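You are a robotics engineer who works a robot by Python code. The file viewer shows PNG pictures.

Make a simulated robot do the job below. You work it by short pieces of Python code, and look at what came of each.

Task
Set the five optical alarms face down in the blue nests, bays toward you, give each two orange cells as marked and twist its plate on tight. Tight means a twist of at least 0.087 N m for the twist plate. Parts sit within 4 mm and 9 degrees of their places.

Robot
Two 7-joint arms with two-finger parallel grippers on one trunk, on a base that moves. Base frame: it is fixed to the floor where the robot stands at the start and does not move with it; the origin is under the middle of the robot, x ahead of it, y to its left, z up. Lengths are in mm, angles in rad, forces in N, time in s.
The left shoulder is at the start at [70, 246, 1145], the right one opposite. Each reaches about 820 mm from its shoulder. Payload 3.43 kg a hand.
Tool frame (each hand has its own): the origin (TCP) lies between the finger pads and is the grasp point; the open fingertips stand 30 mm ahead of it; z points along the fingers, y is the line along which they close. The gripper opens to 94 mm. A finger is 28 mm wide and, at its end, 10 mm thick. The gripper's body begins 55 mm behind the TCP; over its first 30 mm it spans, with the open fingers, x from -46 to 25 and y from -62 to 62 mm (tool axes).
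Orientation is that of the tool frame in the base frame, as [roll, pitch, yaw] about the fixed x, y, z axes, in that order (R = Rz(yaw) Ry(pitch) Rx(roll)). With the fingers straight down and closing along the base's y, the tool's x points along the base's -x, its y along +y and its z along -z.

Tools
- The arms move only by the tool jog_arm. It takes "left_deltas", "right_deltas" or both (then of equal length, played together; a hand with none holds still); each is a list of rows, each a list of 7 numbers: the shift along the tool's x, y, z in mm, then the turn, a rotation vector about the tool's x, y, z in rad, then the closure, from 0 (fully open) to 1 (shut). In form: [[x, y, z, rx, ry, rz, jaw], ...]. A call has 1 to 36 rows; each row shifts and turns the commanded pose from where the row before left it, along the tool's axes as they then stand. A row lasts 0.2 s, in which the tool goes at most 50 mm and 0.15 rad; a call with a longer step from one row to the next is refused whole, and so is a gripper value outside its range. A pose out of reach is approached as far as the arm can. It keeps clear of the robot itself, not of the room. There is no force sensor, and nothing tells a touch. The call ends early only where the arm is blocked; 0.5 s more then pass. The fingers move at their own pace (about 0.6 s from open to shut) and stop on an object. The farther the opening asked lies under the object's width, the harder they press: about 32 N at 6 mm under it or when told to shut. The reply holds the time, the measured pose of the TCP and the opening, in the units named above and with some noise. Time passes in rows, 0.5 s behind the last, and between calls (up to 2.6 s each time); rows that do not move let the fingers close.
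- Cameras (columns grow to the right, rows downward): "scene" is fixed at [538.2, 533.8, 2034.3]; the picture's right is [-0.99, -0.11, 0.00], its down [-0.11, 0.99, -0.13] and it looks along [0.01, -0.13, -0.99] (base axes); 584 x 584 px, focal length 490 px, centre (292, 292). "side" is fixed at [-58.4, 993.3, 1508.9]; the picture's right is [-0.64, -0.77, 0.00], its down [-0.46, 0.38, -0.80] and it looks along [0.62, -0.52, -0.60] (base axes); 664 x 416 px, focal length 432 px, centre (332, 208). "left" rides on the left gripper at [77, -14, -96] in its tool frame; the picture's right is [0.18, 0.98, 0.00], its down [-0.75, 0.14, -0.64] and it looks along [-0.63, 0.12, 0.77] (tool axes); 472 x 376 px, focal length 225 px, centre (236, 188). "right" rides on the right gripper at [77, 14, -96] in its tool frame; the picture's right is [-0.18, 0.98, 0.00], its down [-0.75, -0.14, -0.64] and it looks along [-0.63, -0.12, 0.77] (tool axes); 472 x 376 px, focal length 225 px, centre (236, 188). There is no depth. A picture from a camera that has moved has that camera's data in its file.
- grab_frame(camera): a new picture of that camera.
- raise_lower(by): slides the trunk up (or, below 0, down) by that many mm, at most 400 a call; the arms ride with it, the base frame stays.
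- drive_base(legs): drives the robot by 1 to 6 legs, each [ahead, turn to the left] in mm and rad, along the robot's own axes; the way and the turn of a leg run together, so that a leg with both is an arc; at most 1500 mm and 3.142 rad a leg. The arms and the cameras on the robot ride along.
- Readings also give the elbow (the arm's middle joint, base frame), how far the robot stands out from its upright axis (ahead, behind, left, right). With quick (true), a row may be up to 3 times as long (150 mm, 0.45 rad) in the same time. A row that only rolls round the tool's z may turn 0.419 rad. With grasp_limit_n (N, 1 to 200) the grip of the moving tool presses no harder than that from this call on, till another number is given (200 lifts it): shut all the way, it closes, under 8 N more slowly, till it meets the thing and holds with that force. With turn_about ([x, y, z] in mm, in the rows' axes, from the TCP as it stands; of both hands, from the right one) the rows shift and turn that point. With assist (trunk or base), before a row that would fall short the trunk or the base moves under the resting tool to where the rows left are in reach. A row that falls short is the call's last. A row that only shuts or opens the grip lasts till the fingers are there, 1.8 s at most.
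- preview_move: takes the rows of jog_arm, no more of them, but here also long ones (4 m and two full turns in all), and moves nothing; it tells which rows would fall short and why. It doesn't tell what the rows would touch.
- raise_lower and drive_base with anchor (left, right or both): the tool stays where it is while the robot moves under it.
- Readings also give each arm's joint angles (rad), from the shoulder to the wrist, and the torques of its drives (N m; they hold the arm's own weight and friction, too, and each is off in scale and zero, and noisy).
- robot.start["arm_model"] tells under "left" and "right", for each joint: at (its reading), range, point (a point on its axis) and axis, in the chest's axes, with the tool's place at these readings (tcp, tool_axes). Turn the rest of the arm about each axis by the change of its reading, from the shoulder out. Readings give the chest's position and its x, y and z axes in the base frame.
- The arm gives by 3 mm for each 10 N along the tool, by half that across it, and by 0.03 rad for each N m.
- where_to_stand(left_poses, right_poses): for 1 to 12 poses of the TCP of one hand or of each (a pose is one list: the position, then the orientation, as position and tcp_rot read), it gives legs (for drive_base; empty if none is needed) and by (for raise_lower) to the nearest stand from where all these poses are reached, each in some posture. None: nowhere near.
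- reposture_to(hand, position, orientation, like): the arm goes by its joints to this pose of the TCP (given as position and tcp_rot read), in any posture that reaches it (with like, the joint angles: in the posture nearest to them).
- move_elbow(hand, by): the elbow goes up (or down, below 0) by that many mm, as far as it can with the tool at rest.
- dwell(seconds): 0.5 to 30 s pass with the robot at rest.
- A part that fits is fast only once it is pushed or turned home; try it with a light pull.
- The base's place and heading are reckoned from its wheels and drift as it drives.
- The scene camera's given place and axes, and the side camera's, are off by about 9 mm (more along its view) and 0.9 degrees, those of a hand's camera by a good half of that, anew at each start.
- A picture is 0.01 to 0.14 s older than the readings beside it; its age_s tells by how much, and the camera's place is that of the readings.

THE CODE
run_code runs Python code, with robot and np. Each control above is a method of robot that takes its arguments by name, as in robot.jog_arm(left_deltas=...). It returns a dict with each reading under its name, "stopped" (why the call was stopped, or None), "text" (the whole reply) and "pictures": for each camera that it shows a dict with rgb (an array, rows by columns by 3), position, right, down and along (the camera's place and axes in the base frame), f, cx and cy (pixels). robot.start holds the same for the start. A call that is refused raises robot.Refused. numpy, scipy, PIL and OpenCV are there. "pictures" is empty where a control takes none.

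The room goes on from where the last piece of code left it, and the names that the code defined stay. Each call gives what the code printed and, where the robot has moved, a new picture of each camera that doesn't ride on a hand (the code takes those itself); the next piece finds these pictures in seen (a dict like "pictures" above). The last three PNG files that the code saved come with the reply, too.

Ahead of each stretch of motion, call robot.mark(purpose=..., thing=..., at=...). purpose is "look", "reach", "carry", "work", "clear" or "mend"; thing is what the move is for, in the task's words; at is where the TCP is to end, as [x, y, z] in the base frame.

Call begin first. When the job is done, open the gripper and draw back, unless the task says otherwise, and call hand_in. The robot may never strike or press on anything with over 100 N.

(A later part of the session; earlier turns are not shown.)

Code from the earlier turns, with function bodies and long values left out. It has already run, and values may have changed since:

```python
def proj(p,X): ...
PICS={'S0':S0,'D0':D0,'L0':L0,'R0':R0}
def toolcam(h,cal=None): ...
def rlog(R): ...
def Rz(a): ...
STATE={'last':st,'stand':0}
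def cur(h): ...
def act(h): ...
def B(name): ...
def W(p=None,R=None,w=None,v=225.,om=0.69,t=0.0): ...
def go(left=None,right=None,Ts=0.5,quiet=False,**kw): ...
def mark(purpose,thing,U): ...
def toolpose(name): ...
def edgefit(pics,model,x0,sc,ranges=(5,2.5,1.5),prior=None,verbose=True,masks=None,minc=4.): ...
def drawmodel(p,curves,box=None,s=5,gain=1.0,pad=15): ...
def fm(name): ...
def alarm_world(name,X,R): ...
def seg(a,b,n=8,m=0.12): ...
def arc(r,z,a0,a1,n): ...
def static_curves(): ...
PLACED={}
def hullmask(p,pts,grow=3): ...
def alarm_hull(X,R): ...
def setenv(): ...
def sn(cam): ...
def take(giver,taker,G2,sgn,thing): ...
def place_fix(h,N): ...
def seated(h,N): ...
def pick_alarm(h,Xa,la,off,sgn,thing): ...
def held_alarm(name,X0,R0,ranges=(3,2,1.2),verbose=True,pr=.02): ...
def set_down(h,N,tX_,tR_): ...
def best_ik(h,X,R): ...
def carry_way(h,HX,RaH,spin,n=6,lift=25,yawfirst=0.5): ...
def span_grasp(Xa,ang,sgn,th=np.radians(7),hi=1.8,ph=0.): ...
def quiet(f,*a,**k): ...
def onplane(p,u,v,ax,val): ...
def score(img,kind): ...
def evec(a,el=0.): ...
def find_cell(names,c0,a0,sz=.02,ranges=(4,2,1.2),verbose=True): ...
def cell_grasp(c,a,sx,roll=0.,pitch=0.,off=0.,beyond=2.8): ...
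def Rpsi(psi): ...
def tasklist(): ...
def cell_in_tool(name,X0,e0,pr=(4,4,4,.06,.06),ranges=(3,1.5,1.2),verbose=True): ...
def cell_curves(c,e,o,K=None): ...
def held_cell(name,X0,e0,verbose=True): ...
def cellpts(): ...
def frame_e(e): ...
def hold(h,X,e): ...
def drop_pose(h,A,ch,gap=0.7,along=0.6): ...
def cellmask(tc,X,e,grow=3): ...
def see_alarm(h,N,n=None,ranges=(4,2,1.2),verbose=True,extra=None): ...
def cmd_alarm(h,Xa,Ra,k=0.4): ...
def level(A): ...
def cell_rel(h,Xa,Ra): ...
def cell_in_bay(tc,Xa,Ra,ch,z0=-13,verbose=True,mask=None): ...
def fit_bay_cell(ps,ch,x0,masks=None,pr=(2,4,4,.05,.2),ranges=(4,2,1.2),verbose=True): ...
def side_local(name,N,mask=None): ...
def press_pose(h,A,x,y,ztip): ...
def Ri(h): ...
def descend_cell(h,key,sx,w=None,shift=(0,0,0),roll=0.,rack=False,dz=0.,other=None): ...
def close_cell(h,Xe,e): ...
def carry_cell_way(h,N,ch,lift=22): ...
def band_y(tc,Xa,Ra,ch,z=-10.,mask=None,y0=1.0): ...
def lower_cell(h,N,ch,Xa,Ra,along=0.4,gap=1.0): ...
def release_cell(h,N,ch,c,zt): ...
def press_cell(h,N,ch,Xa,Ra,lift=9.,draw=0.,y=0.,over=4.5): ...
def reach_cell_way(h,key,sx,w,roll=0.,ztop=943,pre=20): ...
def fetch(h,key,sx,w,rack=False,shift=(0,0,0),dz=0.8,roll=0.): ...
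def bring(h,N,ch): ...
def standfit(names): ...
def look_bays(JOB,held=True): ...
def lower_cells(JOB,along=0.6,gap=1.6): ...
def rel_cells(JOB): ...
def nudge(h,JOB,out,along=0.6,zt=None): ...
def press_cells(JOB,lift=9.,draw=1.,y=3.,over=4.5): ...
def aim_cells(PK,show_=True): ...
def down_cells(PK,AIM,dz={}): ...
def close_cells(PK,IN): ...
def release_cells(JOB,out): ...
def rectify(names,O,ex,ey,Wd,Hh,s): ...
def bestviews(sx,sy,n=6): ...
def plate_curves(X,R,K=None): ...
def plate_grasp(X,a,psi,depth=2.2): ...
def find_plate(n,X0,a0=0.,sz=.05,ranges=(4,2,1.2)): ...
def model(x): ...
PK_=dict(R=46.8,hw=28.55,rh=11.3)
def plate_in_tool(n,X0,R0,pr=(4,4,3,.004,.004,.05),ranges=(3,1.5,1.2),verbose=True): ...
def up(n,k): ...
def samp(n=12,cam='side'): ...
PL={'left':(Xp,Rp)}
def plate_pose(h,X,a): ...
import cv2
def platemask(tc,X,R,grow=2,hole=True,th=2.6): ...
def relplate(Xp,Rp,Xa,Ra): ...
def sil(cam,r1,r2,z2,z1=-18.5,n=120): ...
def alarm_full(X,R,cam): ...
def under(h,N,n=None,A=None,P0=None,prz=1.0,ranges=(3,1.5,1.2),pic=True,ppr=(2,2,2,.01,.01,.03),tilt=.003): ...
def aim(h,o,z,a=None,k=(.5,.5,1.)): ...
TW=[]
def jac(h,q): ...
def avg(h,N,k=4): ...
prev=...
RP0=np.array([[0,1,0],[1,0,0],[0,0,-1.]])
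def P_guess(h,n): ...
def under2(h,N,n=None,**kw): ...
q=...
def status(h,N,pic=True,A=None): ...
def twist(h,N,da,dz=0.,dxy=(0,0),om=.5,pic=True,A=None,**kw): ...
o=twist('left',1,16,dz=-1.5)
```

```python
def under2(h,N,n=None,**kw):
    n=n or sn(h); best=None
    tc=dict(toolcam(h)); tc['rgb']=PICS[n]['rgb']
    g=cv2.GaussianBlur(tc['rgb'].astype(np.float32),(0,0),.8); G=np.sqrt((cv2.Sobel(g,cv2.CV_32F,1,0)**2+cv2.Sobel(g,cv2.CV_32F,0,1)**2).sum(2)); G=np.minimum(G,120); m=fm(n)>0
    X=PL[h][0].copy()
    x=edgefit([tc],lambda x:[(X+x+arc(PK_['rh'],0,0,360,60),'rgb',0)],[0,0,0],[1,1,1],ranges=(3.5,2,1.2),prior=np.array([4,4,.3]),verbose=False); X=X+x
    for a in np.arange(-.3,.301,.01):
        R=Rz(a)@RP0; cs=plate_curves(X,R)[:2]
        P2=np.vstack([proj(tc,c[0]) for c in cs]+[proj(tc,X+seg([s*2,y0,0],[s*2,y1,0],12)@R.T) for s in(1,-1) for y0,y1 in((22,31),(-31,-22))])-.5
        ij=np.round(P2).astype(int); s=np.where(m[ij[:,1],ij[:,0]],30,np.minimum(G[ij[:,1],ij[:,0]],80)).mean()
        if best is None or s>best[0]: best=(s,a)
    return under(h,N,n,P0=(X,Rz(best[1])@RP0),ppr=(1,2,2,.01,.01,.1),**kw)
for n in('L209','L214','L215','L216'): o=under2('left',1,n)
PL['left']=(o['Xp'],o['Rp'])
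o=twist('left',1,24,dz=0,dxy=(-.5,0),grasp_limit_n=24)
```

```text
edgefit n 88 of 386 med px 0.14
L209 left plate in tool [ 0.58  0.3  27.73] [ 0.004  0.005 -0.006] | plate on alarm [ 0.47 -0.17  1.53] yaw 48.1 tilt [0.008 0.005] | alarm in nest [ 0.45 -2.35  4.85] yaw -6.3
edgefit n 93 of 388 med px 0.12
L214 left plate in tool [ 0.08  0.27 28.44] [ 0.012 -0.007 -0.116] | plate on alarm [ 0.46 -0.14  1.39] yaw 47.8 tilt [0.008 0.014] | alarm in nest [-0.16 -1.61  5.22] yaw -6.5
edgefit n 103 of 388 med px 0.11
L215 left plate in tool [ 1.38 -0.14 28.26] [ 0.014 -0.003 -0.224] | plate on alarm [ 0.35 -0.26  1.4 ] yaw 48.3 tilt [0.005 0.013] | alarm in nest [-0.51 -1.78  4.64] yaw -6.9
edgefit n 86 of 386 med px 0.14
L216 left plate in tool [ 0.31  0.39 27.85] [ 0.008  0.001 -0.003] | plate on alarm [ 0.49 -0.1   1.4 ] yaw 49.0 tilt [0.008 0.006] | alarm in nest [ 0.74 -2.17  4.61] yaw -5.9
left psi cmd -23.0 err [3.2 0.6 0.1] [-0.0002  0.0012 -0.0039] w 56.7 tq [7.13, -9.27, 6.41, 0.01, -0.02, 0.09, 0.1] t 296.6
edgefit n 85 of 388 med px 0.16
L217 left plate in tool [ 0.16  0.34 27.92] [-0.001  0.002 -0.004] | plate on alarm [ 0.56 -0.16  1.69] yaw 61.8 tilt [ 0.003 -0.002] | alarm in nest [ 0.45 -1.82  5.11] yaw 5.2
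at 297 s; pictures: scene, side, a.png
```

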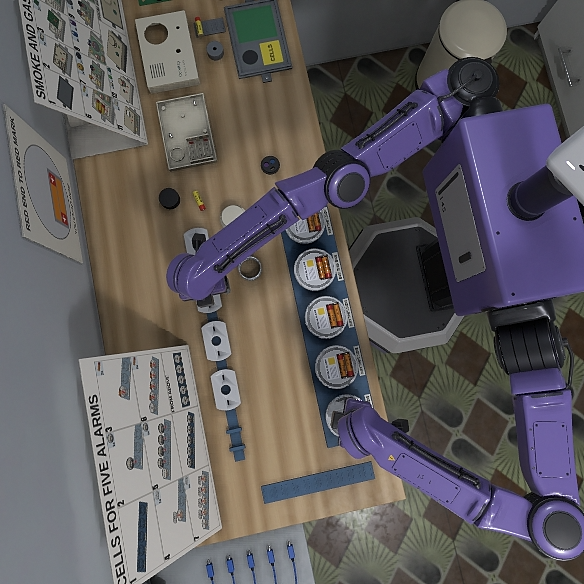

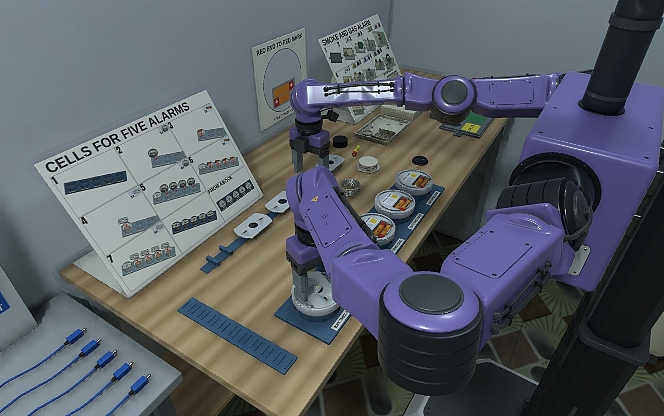

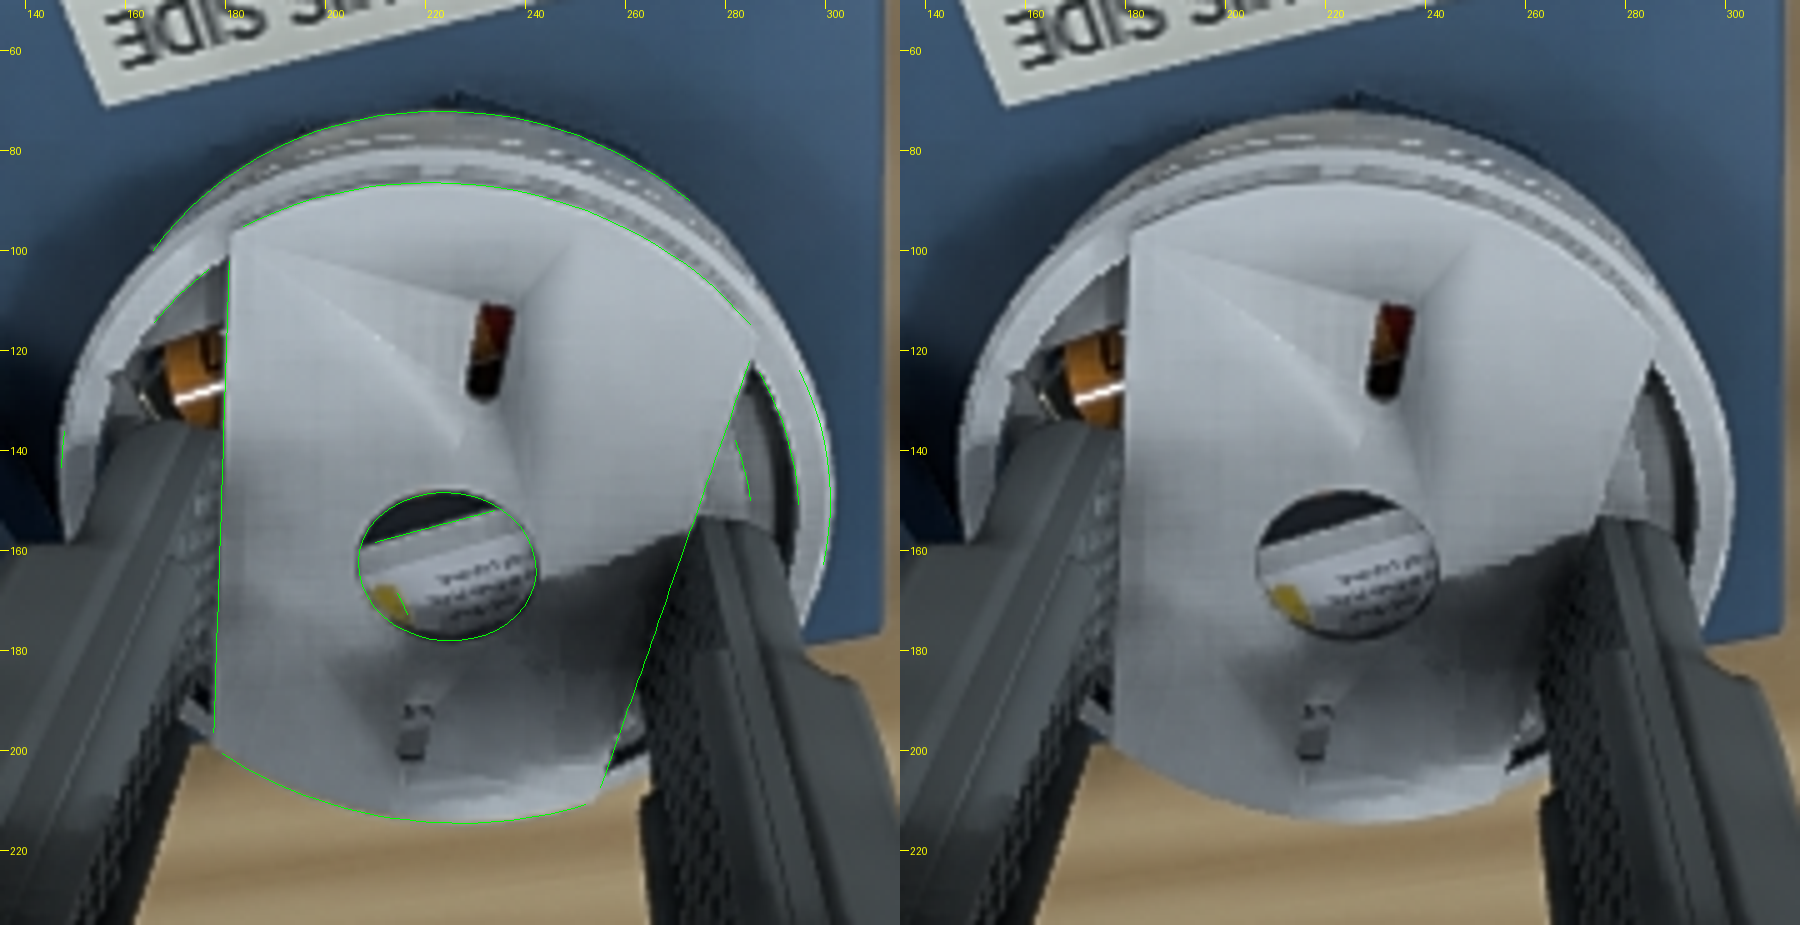

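```python
Xc,Rc=cur('left'); Rn=Rz(np.radians(39))@Rc
r=go([W(Xc+[0,0,.6],Rn,om=.6),W(Xc+[0,0,8.5],Rn,v=25)],Ts=.3,quiet=True)
o=status('left',1)
```

```text
left psi cmd 16.0 err [ 1.9  0.3 -1.2] [-0.0018  0.0005 -0.0004] w 56.7 tq [8.24, -9.77, 7.86, -0.64, 0.08, -0.07, -0.01] t 298.8
edgefit n 82 of 388 med px 0.17
L218 left plate in tool [ 0.12  0.31 28.01] [-0.002  0.001 -0.003] | plate on alarm [ 0.41 -0.23  8.01] yaw -80.9 tilt [ 0.001 -0.002] | alarm in nest [-0.88 -2.36  5.24] yaw 7.0
at 299 s; pictures: scene, side, a.png
```

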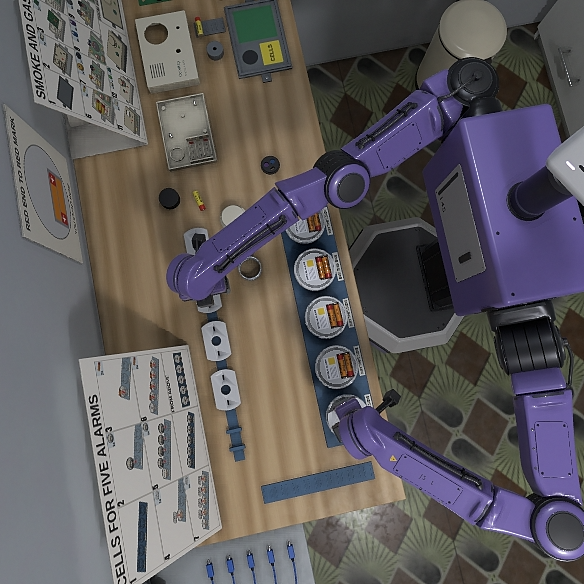

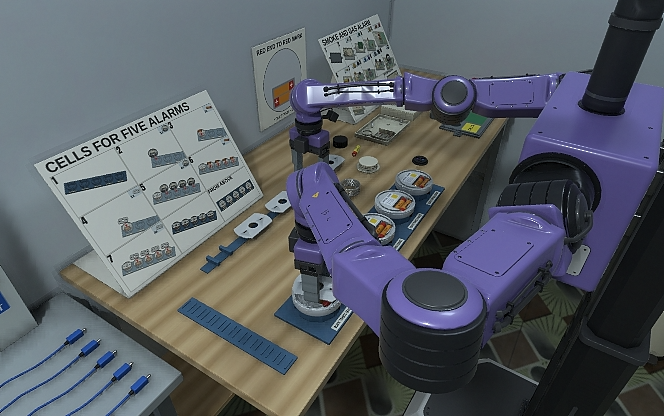

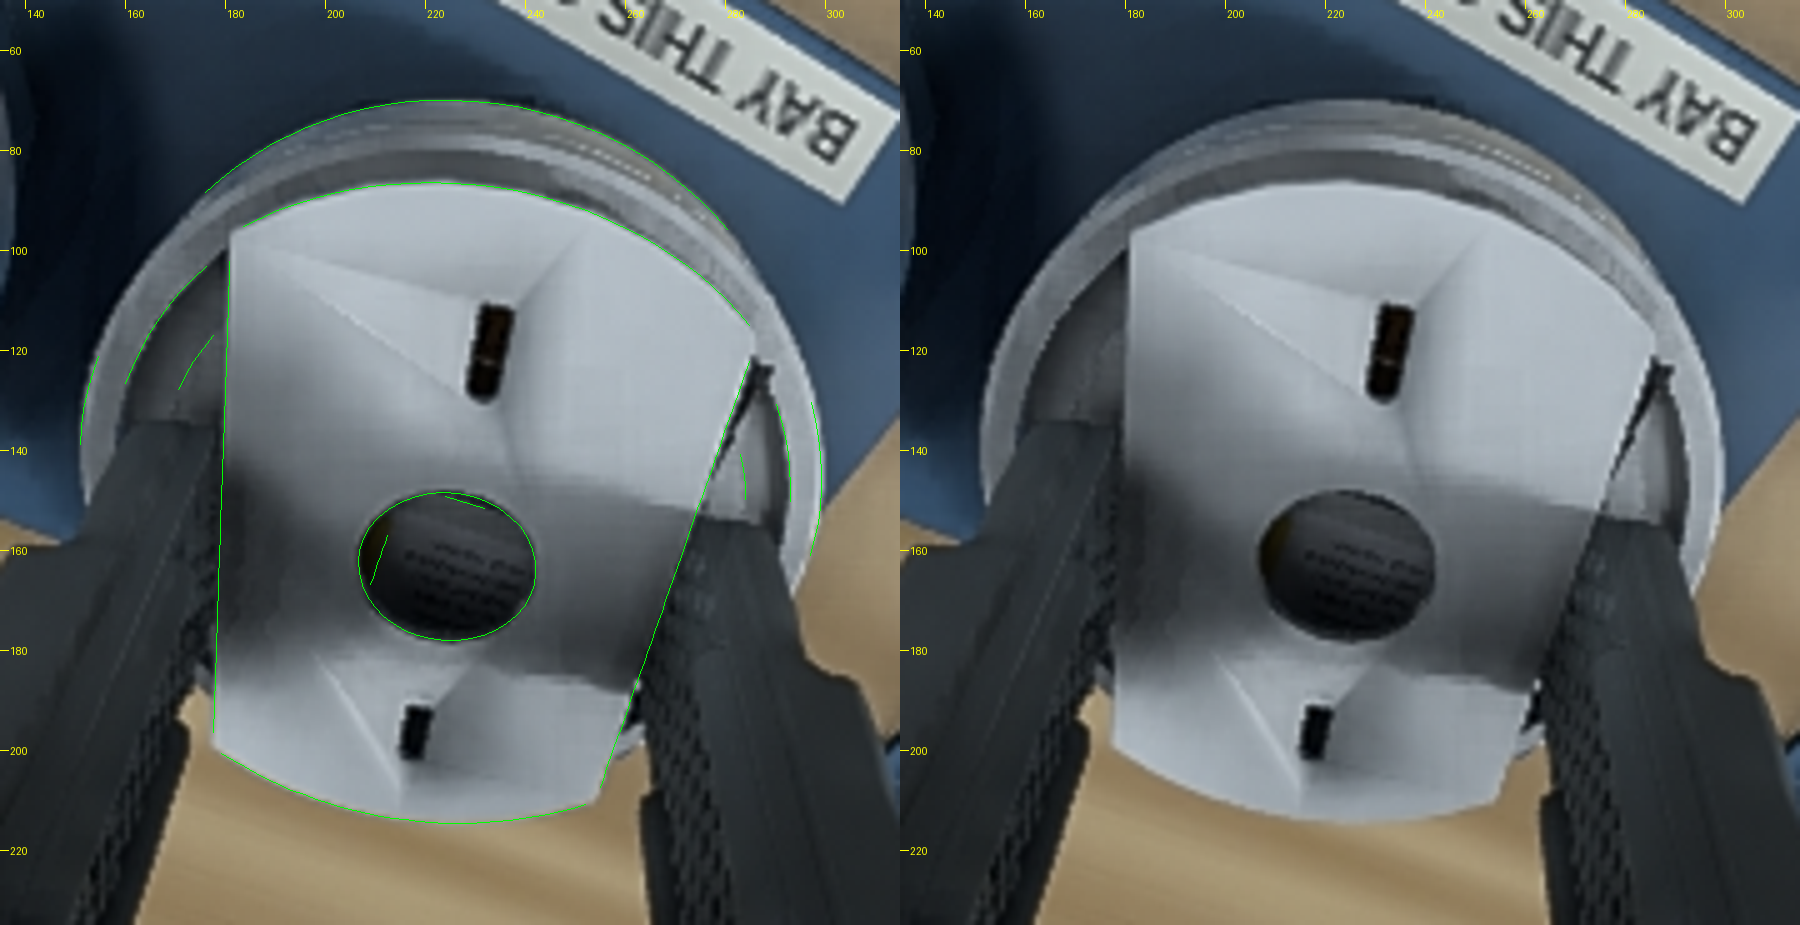

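```python
Xc,Rc=cur('left'); Rn=Rz(np.radians(-55))@Rc
mark('carry','twist plate',Xc-[0,0,8])
r=go([W(Xc+[0,0,3],Rz(np.radians(-12))@Rc),W(Xc+[0,0,3],Rn)],Ts=.4,quiet=True)
o=status('left',1)
```

```text
left psi cmd -39.0 err [1.4 1.8 0.6] [-0.0028  0.0023 -0.0026] w 56.7 tq [8.05, -8.83, 7.5, -0.87, -0.03, -0.1, -0.02] t 301.1
edgefit n 85 of 388 med px 0.1
L219 left plate in tool [ 0.46  0.21 27.78] [0.001 0.001 0.001] | plate on alarm [ 0.32  0.92 12.51] yaw 45.1 tilt [0.003 0.003] | alarm in nest [-0.79 -1.62  5.13] yaw 5.8
at 301 s; pictures: scene, side, a.png
```

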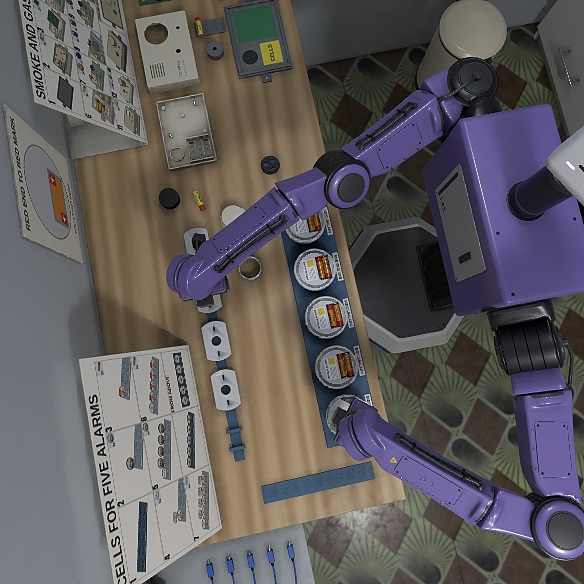

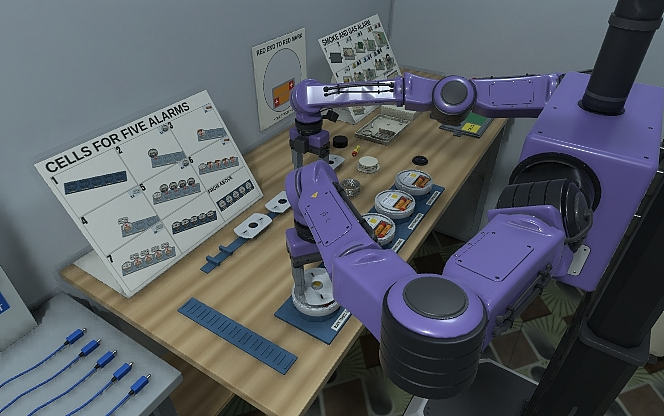

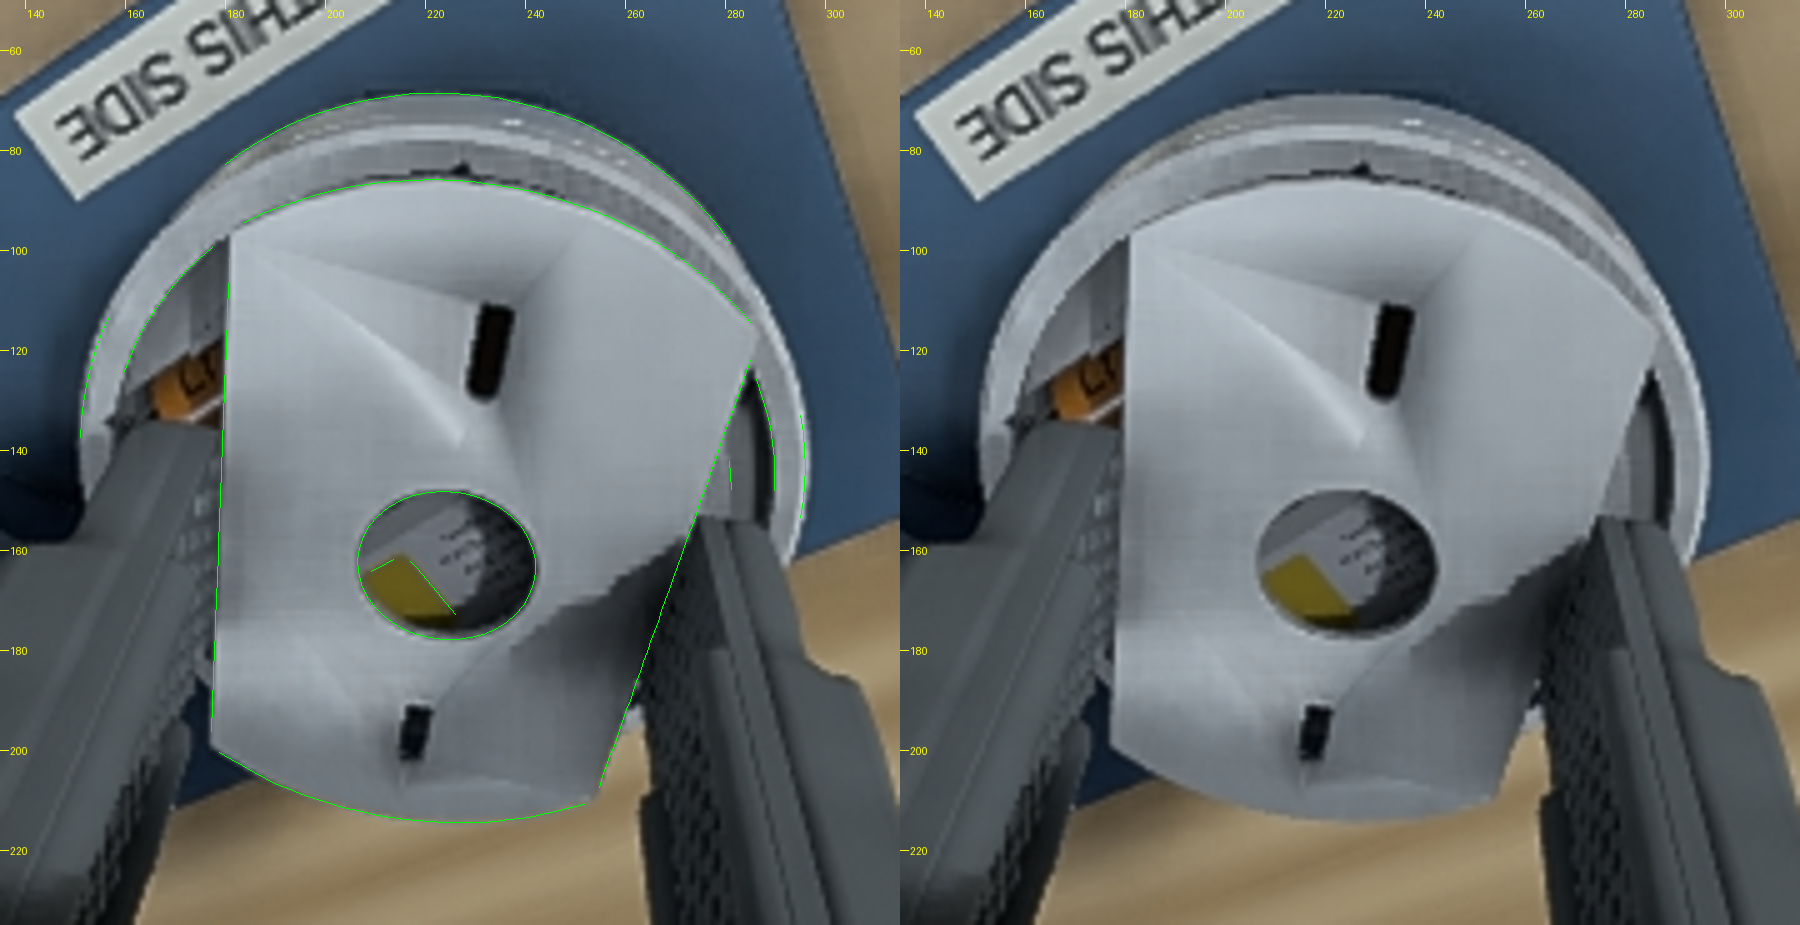

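```python
X1,R1=aim('left',o,1.5,45,k=(.7,.7,0)); X1[:2]+=[.4,-.1]; print(X1-cur('left')[0])
r=go([W(X1,R1,v=25)],quiet=True,grasp_limit_n=12); o=status('left',1)
```

```text
[  0.58071237  -0.50955071 -10.3727142 ]
left psi cmd -39.1 err [ 1.   0.3 -0.8] [-0.0012  0.001  -0.001 ] w 57.3 tq [7.11, -9.6, 7.7, -0.08, -0.04, 0.1, 0.0] t 302.3
edgefit n 86 of 388 med px 0.15
L220 left plate in tool [ 0.13  0.34 27.73] [ 0.006  0.006 -0.002] | plate on alarm [ 0.49 -0.09  2.02] yaw 47.9 tilt [0.009 0.003] | alarm in nest [-0.38 -3.16  4.5 ] yaw 3.1
at 302 s; pictures: scene, side, a.png
```

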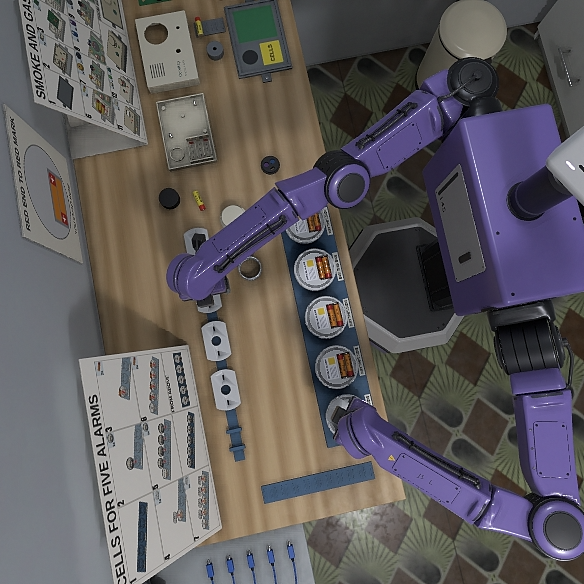

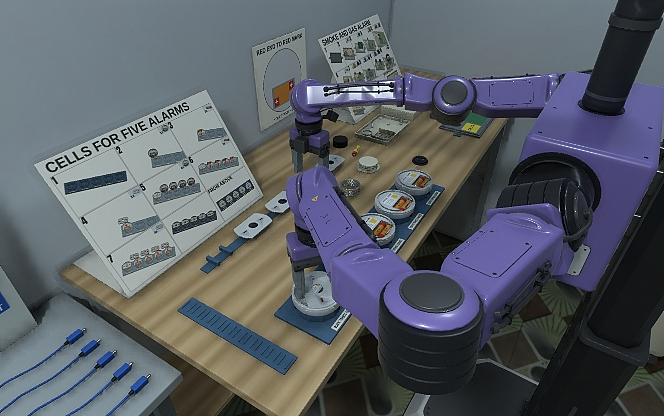

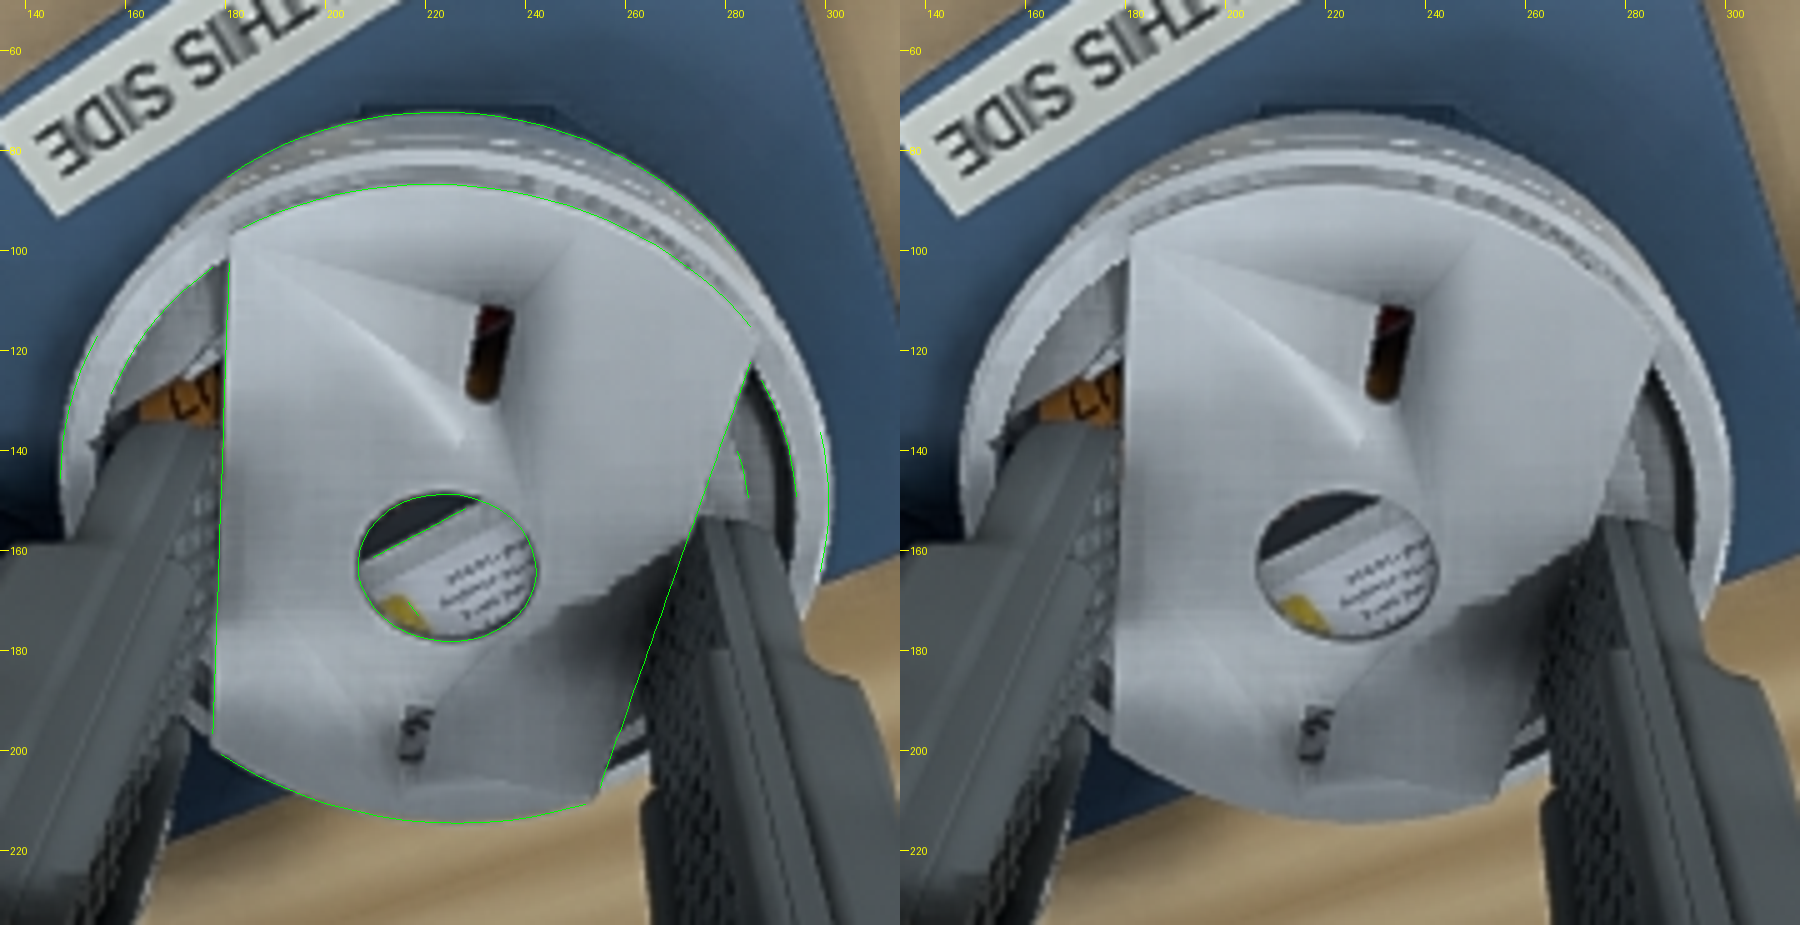

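```python
mark('work','twist plate',cur('left')[0])
o=twist('left',1,-17,dz=-.8,dxy=(0,.5))
if (o['a']+90)%180-90<43 and STATE['last']['left_grip_width']<57.8:
    o=twist('left',1,-32,dz=.3,om=.6)
```

```text
left psi cmd -56.1 err [2.6 0.3 0.5] [-0.0022 -0.0022 -0.0003] w 57.0 tq [6.64, -8.86, 6.94, -0.04, -0.07, 0.13, -0.02] t 303.8
edgefit n 87 of 388 med px 0.14
L221 left plate in tool [ 0.12  0.32 27.83] [ 0.003  0.002 -0.002] | plate on alarm [ 0.38 -0.26  1.72] yaw 32.8 tilt [0.002 0.003] | alarm in nest [ 0.84 -2.44  5.52] yaw 1.2
left psi cmd -88.1 err [ 1.5  1.7 -0.7] [-0.002  -0.0007  0.0032] w 57.0 tq [7.59, -8.84, 7.85, -0.9, -0.2, -0.07, -0.1] t 305.7
edgefit n 84 of 388 med px 0.14
L222 left plate in tool [ 0.25  0.17 27.6 ] [-0.004  0.001 -0.001] | plate on alarm [ 0.02 -0.32  1.52] yaw 7.9 tilt [-0.005  0.001] | alarm in nest [ 0.07 -1.67  4.76] yaw -5.8
at 306 s; pictures: scene, side, a.png
```

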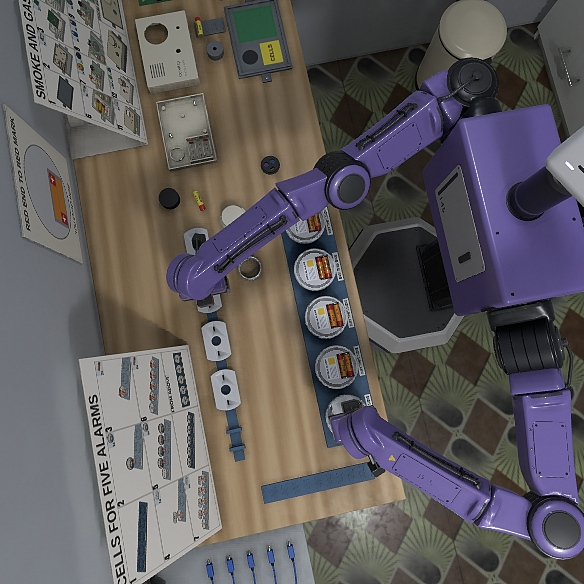

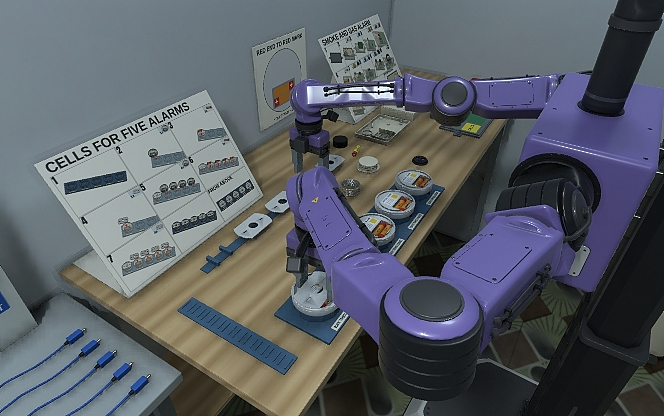

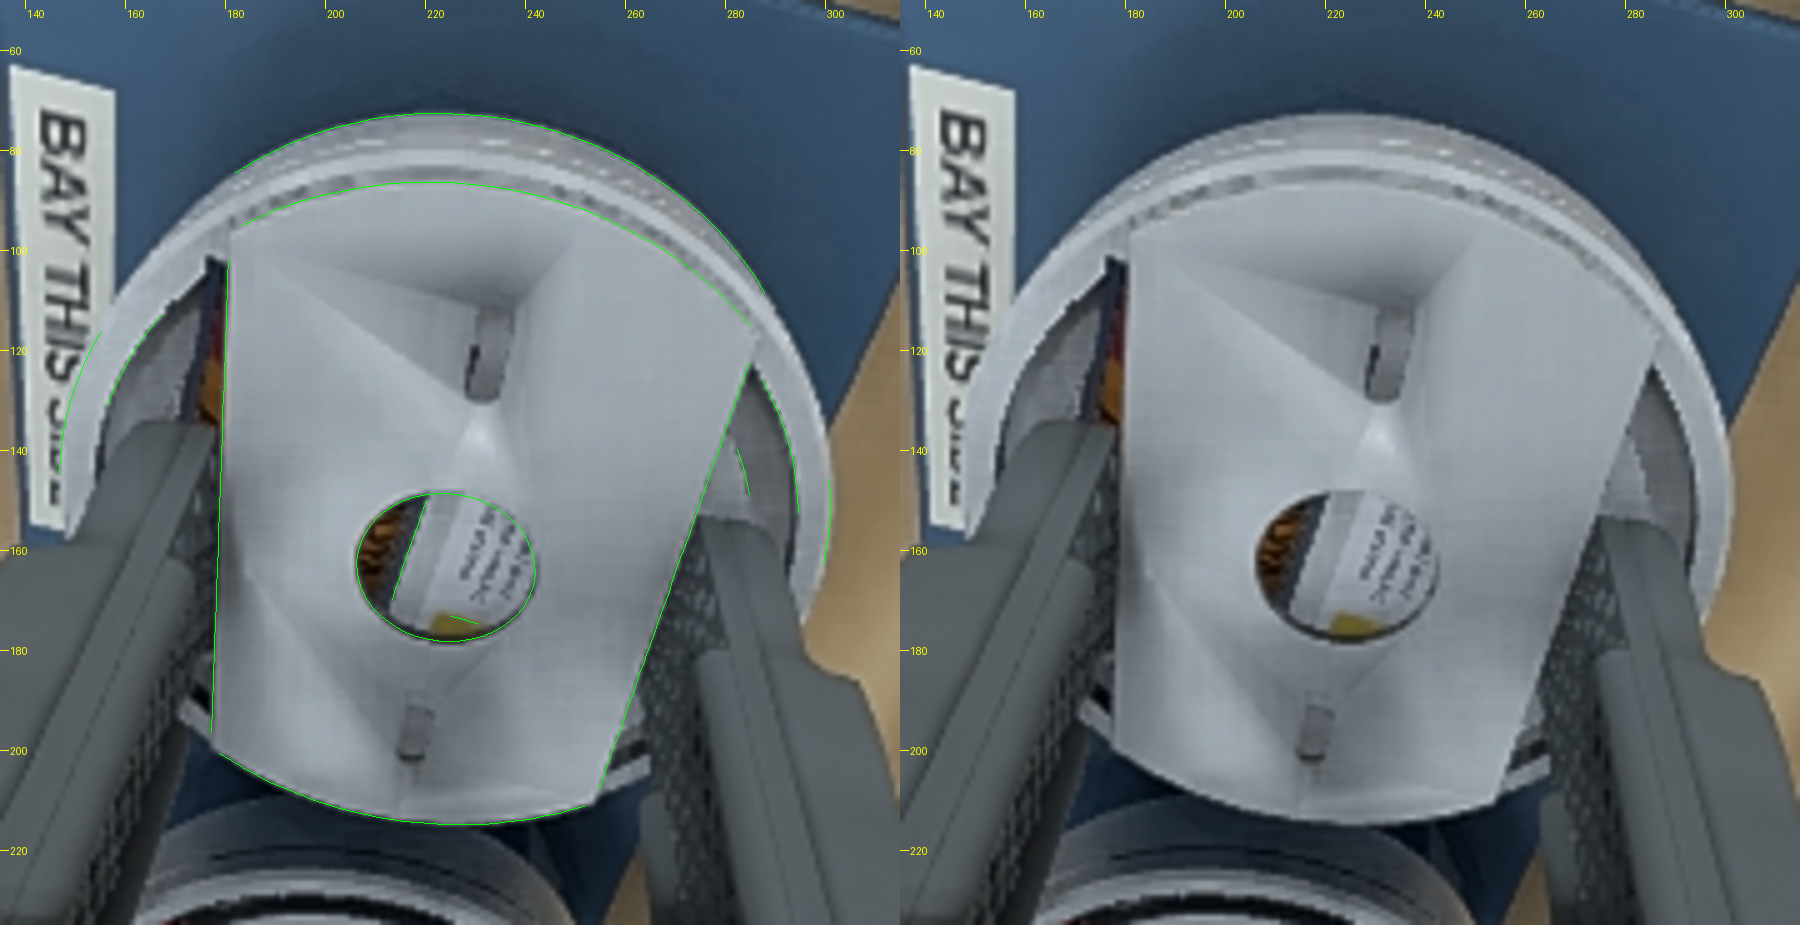

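```python
o=twist('left',1,-9,dz=-.5,om=.3)
```

```text
left psi cmd -97.1 err [ 1.4  2.  -0.3] [0.0013 0.0025 0.0183] w 57.6 tq [7.89, -9.56, 7.98, -0.45, -0.42, -0.04, -0.65] t 307.2
edgefit n 83 of 388 med px 0.11
L223 left plate in tool [-0.34  0.13 27.68] [-0.003  0.002 -0.035] | plate on alarm [-0.05 -0.34  1.54] yaw 2.9 tilt [-0.    -0.001] | alarm in nest [ 0.27 -1.61  4.43] yaw -6.9
at 307 s; pictures: scene, side, a.png
```

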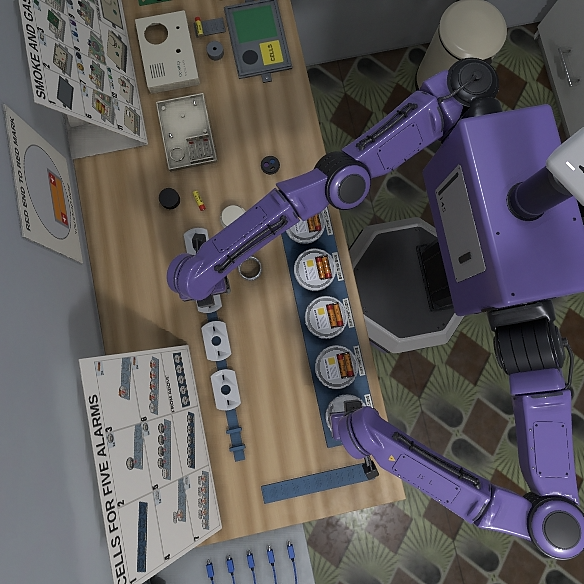

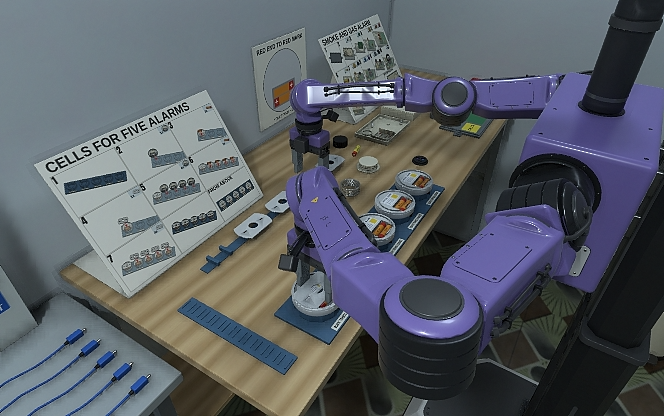

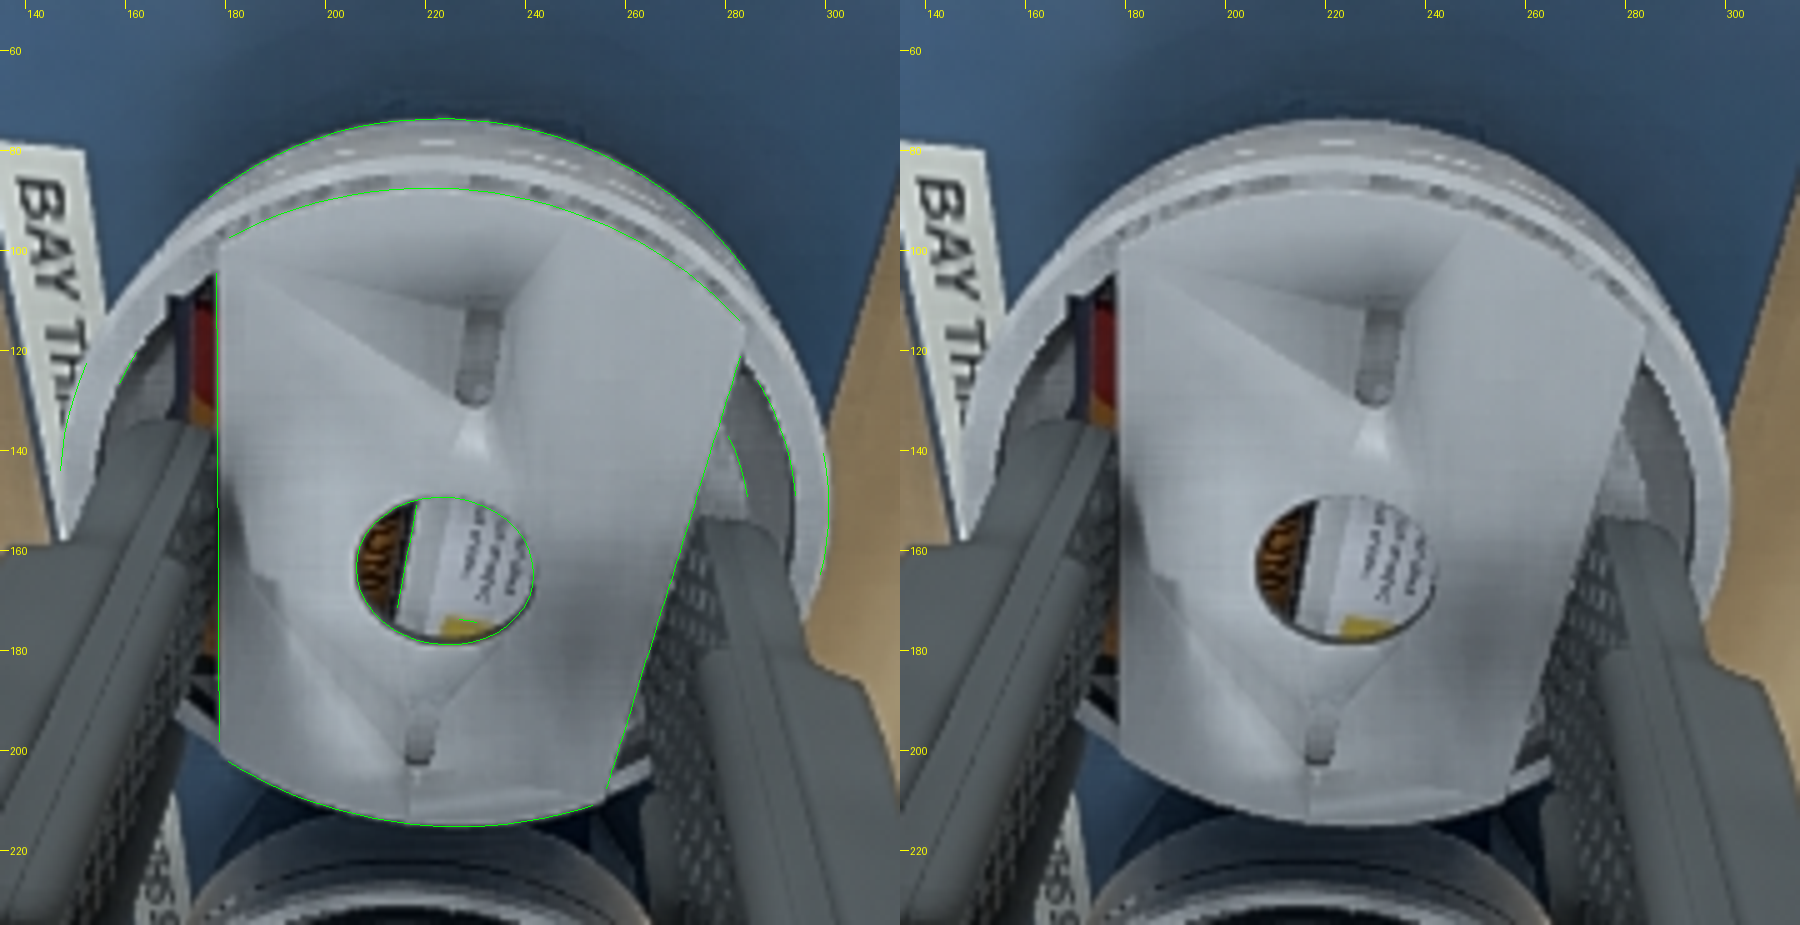

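```python
def pull_wps(h,o,lift=4.5,ya=-0.8):
    Xc,Rc=cur(h); Xm,Rm=act(h); slack=np.degrees(rlog(Rm@Rc.T)[2]-rlog(o['Rp']@RP0)[2]); tot=slack+ya-o['ya']; print(h,'slack %.1f total %.1f'%(slack,tot))
    return [W(Xc,Rz(np.radians(slack))@Rc,om=.3),W(Xc+[0,0,lift],Rz(np.radians(tot))@Rc,v=12,om=.3)]
z0=act('left')[0][2]
r=go(pull_wps('left',o),Ts=.3,quiet=True)
o=status('left',1); print('lift',act('left')[0][2]-z0)
```

```text
left slack 3.0 total 9.1
left psi cmd -88.0 err [ 2.4  0.7 -0.8] [-0.001  -0.0006 -0.0038] w 57.2 tq [8.61, -9.38, 7.84, -0.76, 0.04, -0.09, 0.01] t 308.6
edgefit n 56 of 386 med px 0.24
L224 left plate in tool [-0.79  0.14 27.79] [-0.003  0.001 -0.01 ] | plate on alarm [-0.33 -1.74  6.1 ] yaw 3.4 tilt [-0.002 -0.   ] | alarm in nest [ 1.28 -1.58  4.75] yaw -1.1
lift 4.0
at 309 s; pictures: scene, side, a.png
```

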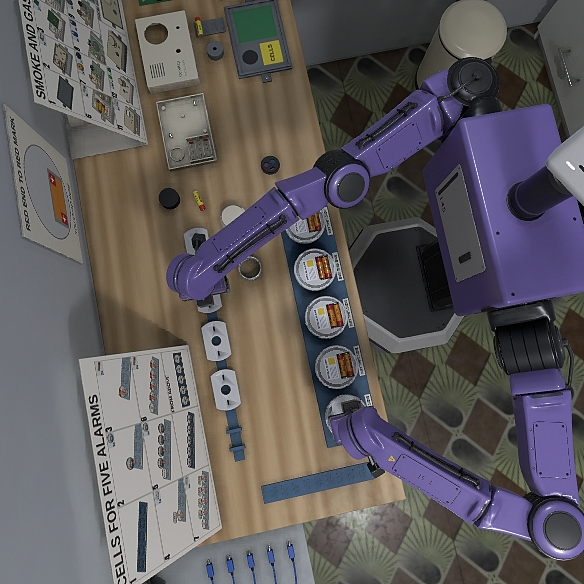

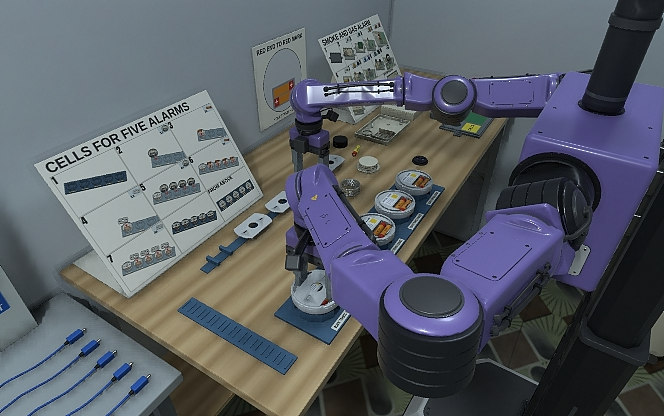

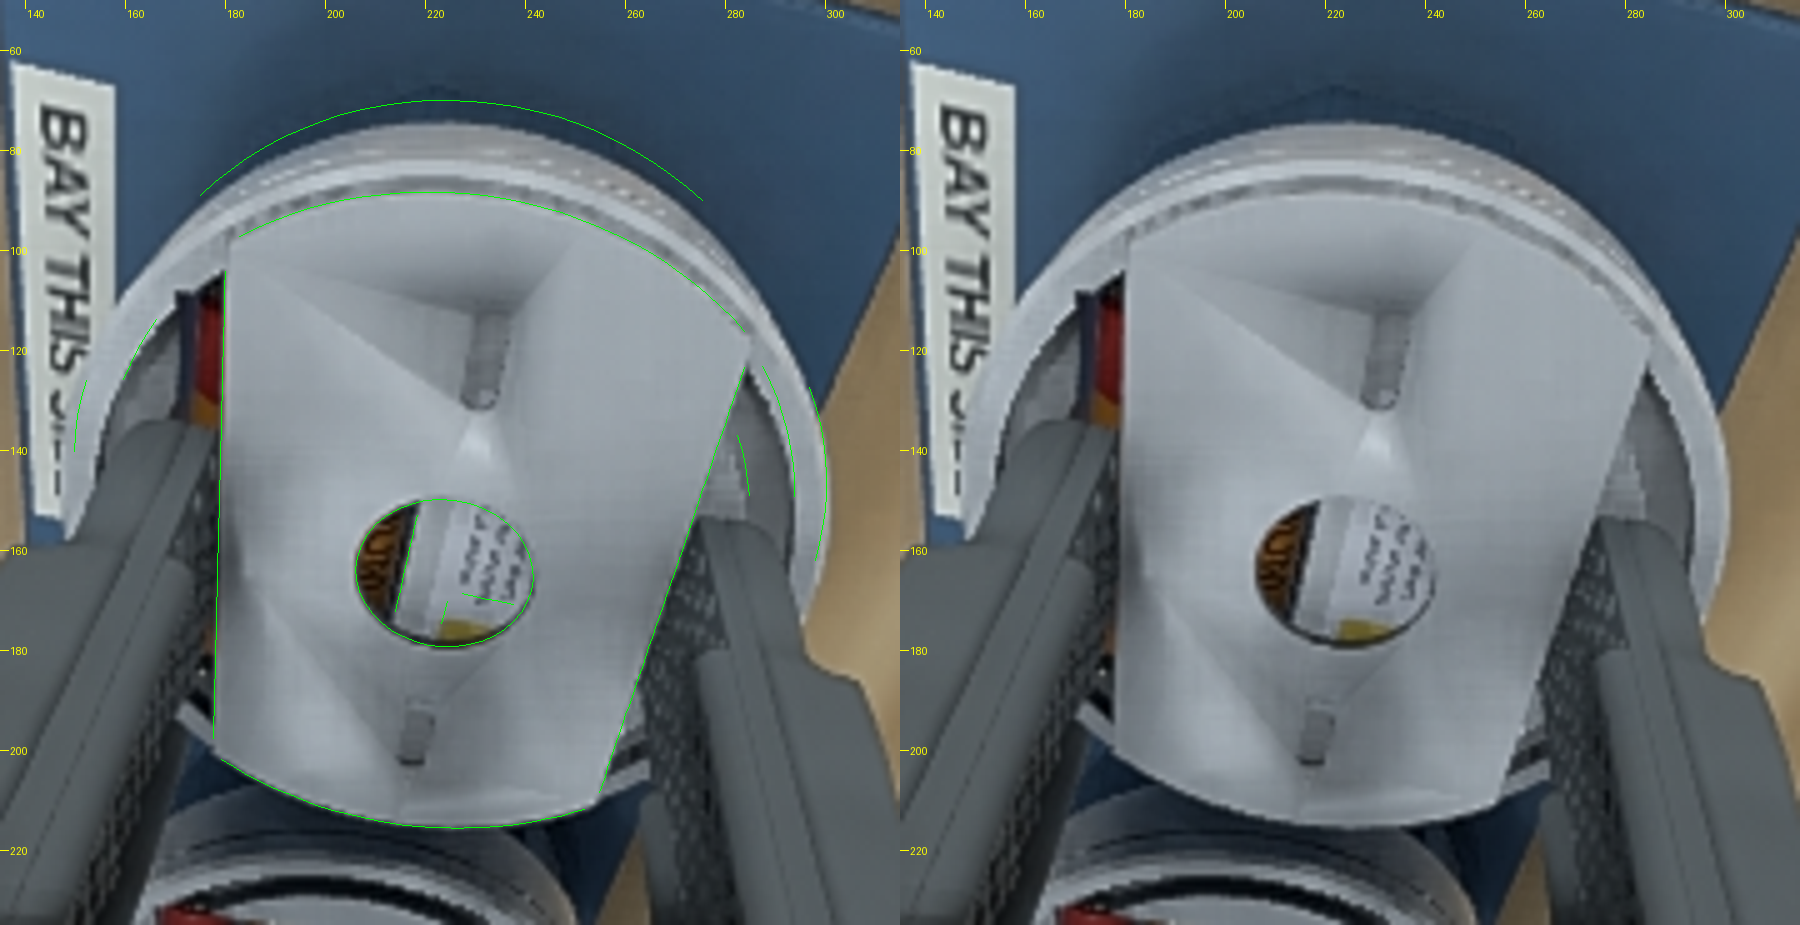

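```python
def hang(h,N,n,o):
    """refit, starting with the alarm hanging on the plate"""
    Xp,Rp=o['Xp'],o['Rp']; Pw=alarm_world(n,Xp,Rp)[0]; A=(Pw-[0,0,1.5+18.5],PLACED[N][1])
    return under2(h,N,n,A=A,prz=2,tilt=.006)
o=hang('left',1,o['n'],o); o['im'].save('a.png')
# where the tray itself is in this picture
def traycheck(n,extra=None):
    h=PICS[n]['cam']; p=B(n); m=fm(n)>0
    for k,(X,R) in PLACED.items(): m=m|(hullmask(p,alarm_hull(X+[0,0,3],R))>0)
    cs=static_curves(); cs=[(c[0][(c[0]-p['position'])@p['along']>40],)+tuple(c[1:]) for c in cs]; cs=[c for c in cs if len(c[0])>2]
    c0=toolpose(n)[0]
    x=edgefit([p],lambda x:[((c[0]-c0)@Rz(x[3]).T+c0+x[:3],)+tuple(c[1:]) for c in cs],[0]*4,[1,1,1,.01],masks=[m],ranges=(4,2,1.2),prior=np.array([3,3,1,.01]),minc=3)
    print('tray seen off by',np.round(x,3)); return x,drawmodel(p,[(c[0]-c0)@Rz(x[3]).T+c0+x[:3] for c in cs],box=(0,0,472,300),s=3)
x,im=traycheck(o['n']); im.save('b.png')
```

```text
edgefit n 81 of 388 med px 0.12
L224 left plate in tool [-0.78  0.15 27.78] [-0.002  0.001 -0.01 ] | plate on alarm [-0.   -0.43  0.96] yaw 3.2 tilt [-0.002  0.002] | alarm in nest [ 0.92 -2.84  9.9 ] yaw -0.8
edgefit n 45 of 1025 med px 0.1
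tray seen off by [-0.854 -1.433  2.36  -0.003]
at 309 s; pictures: a.png, b.png
```

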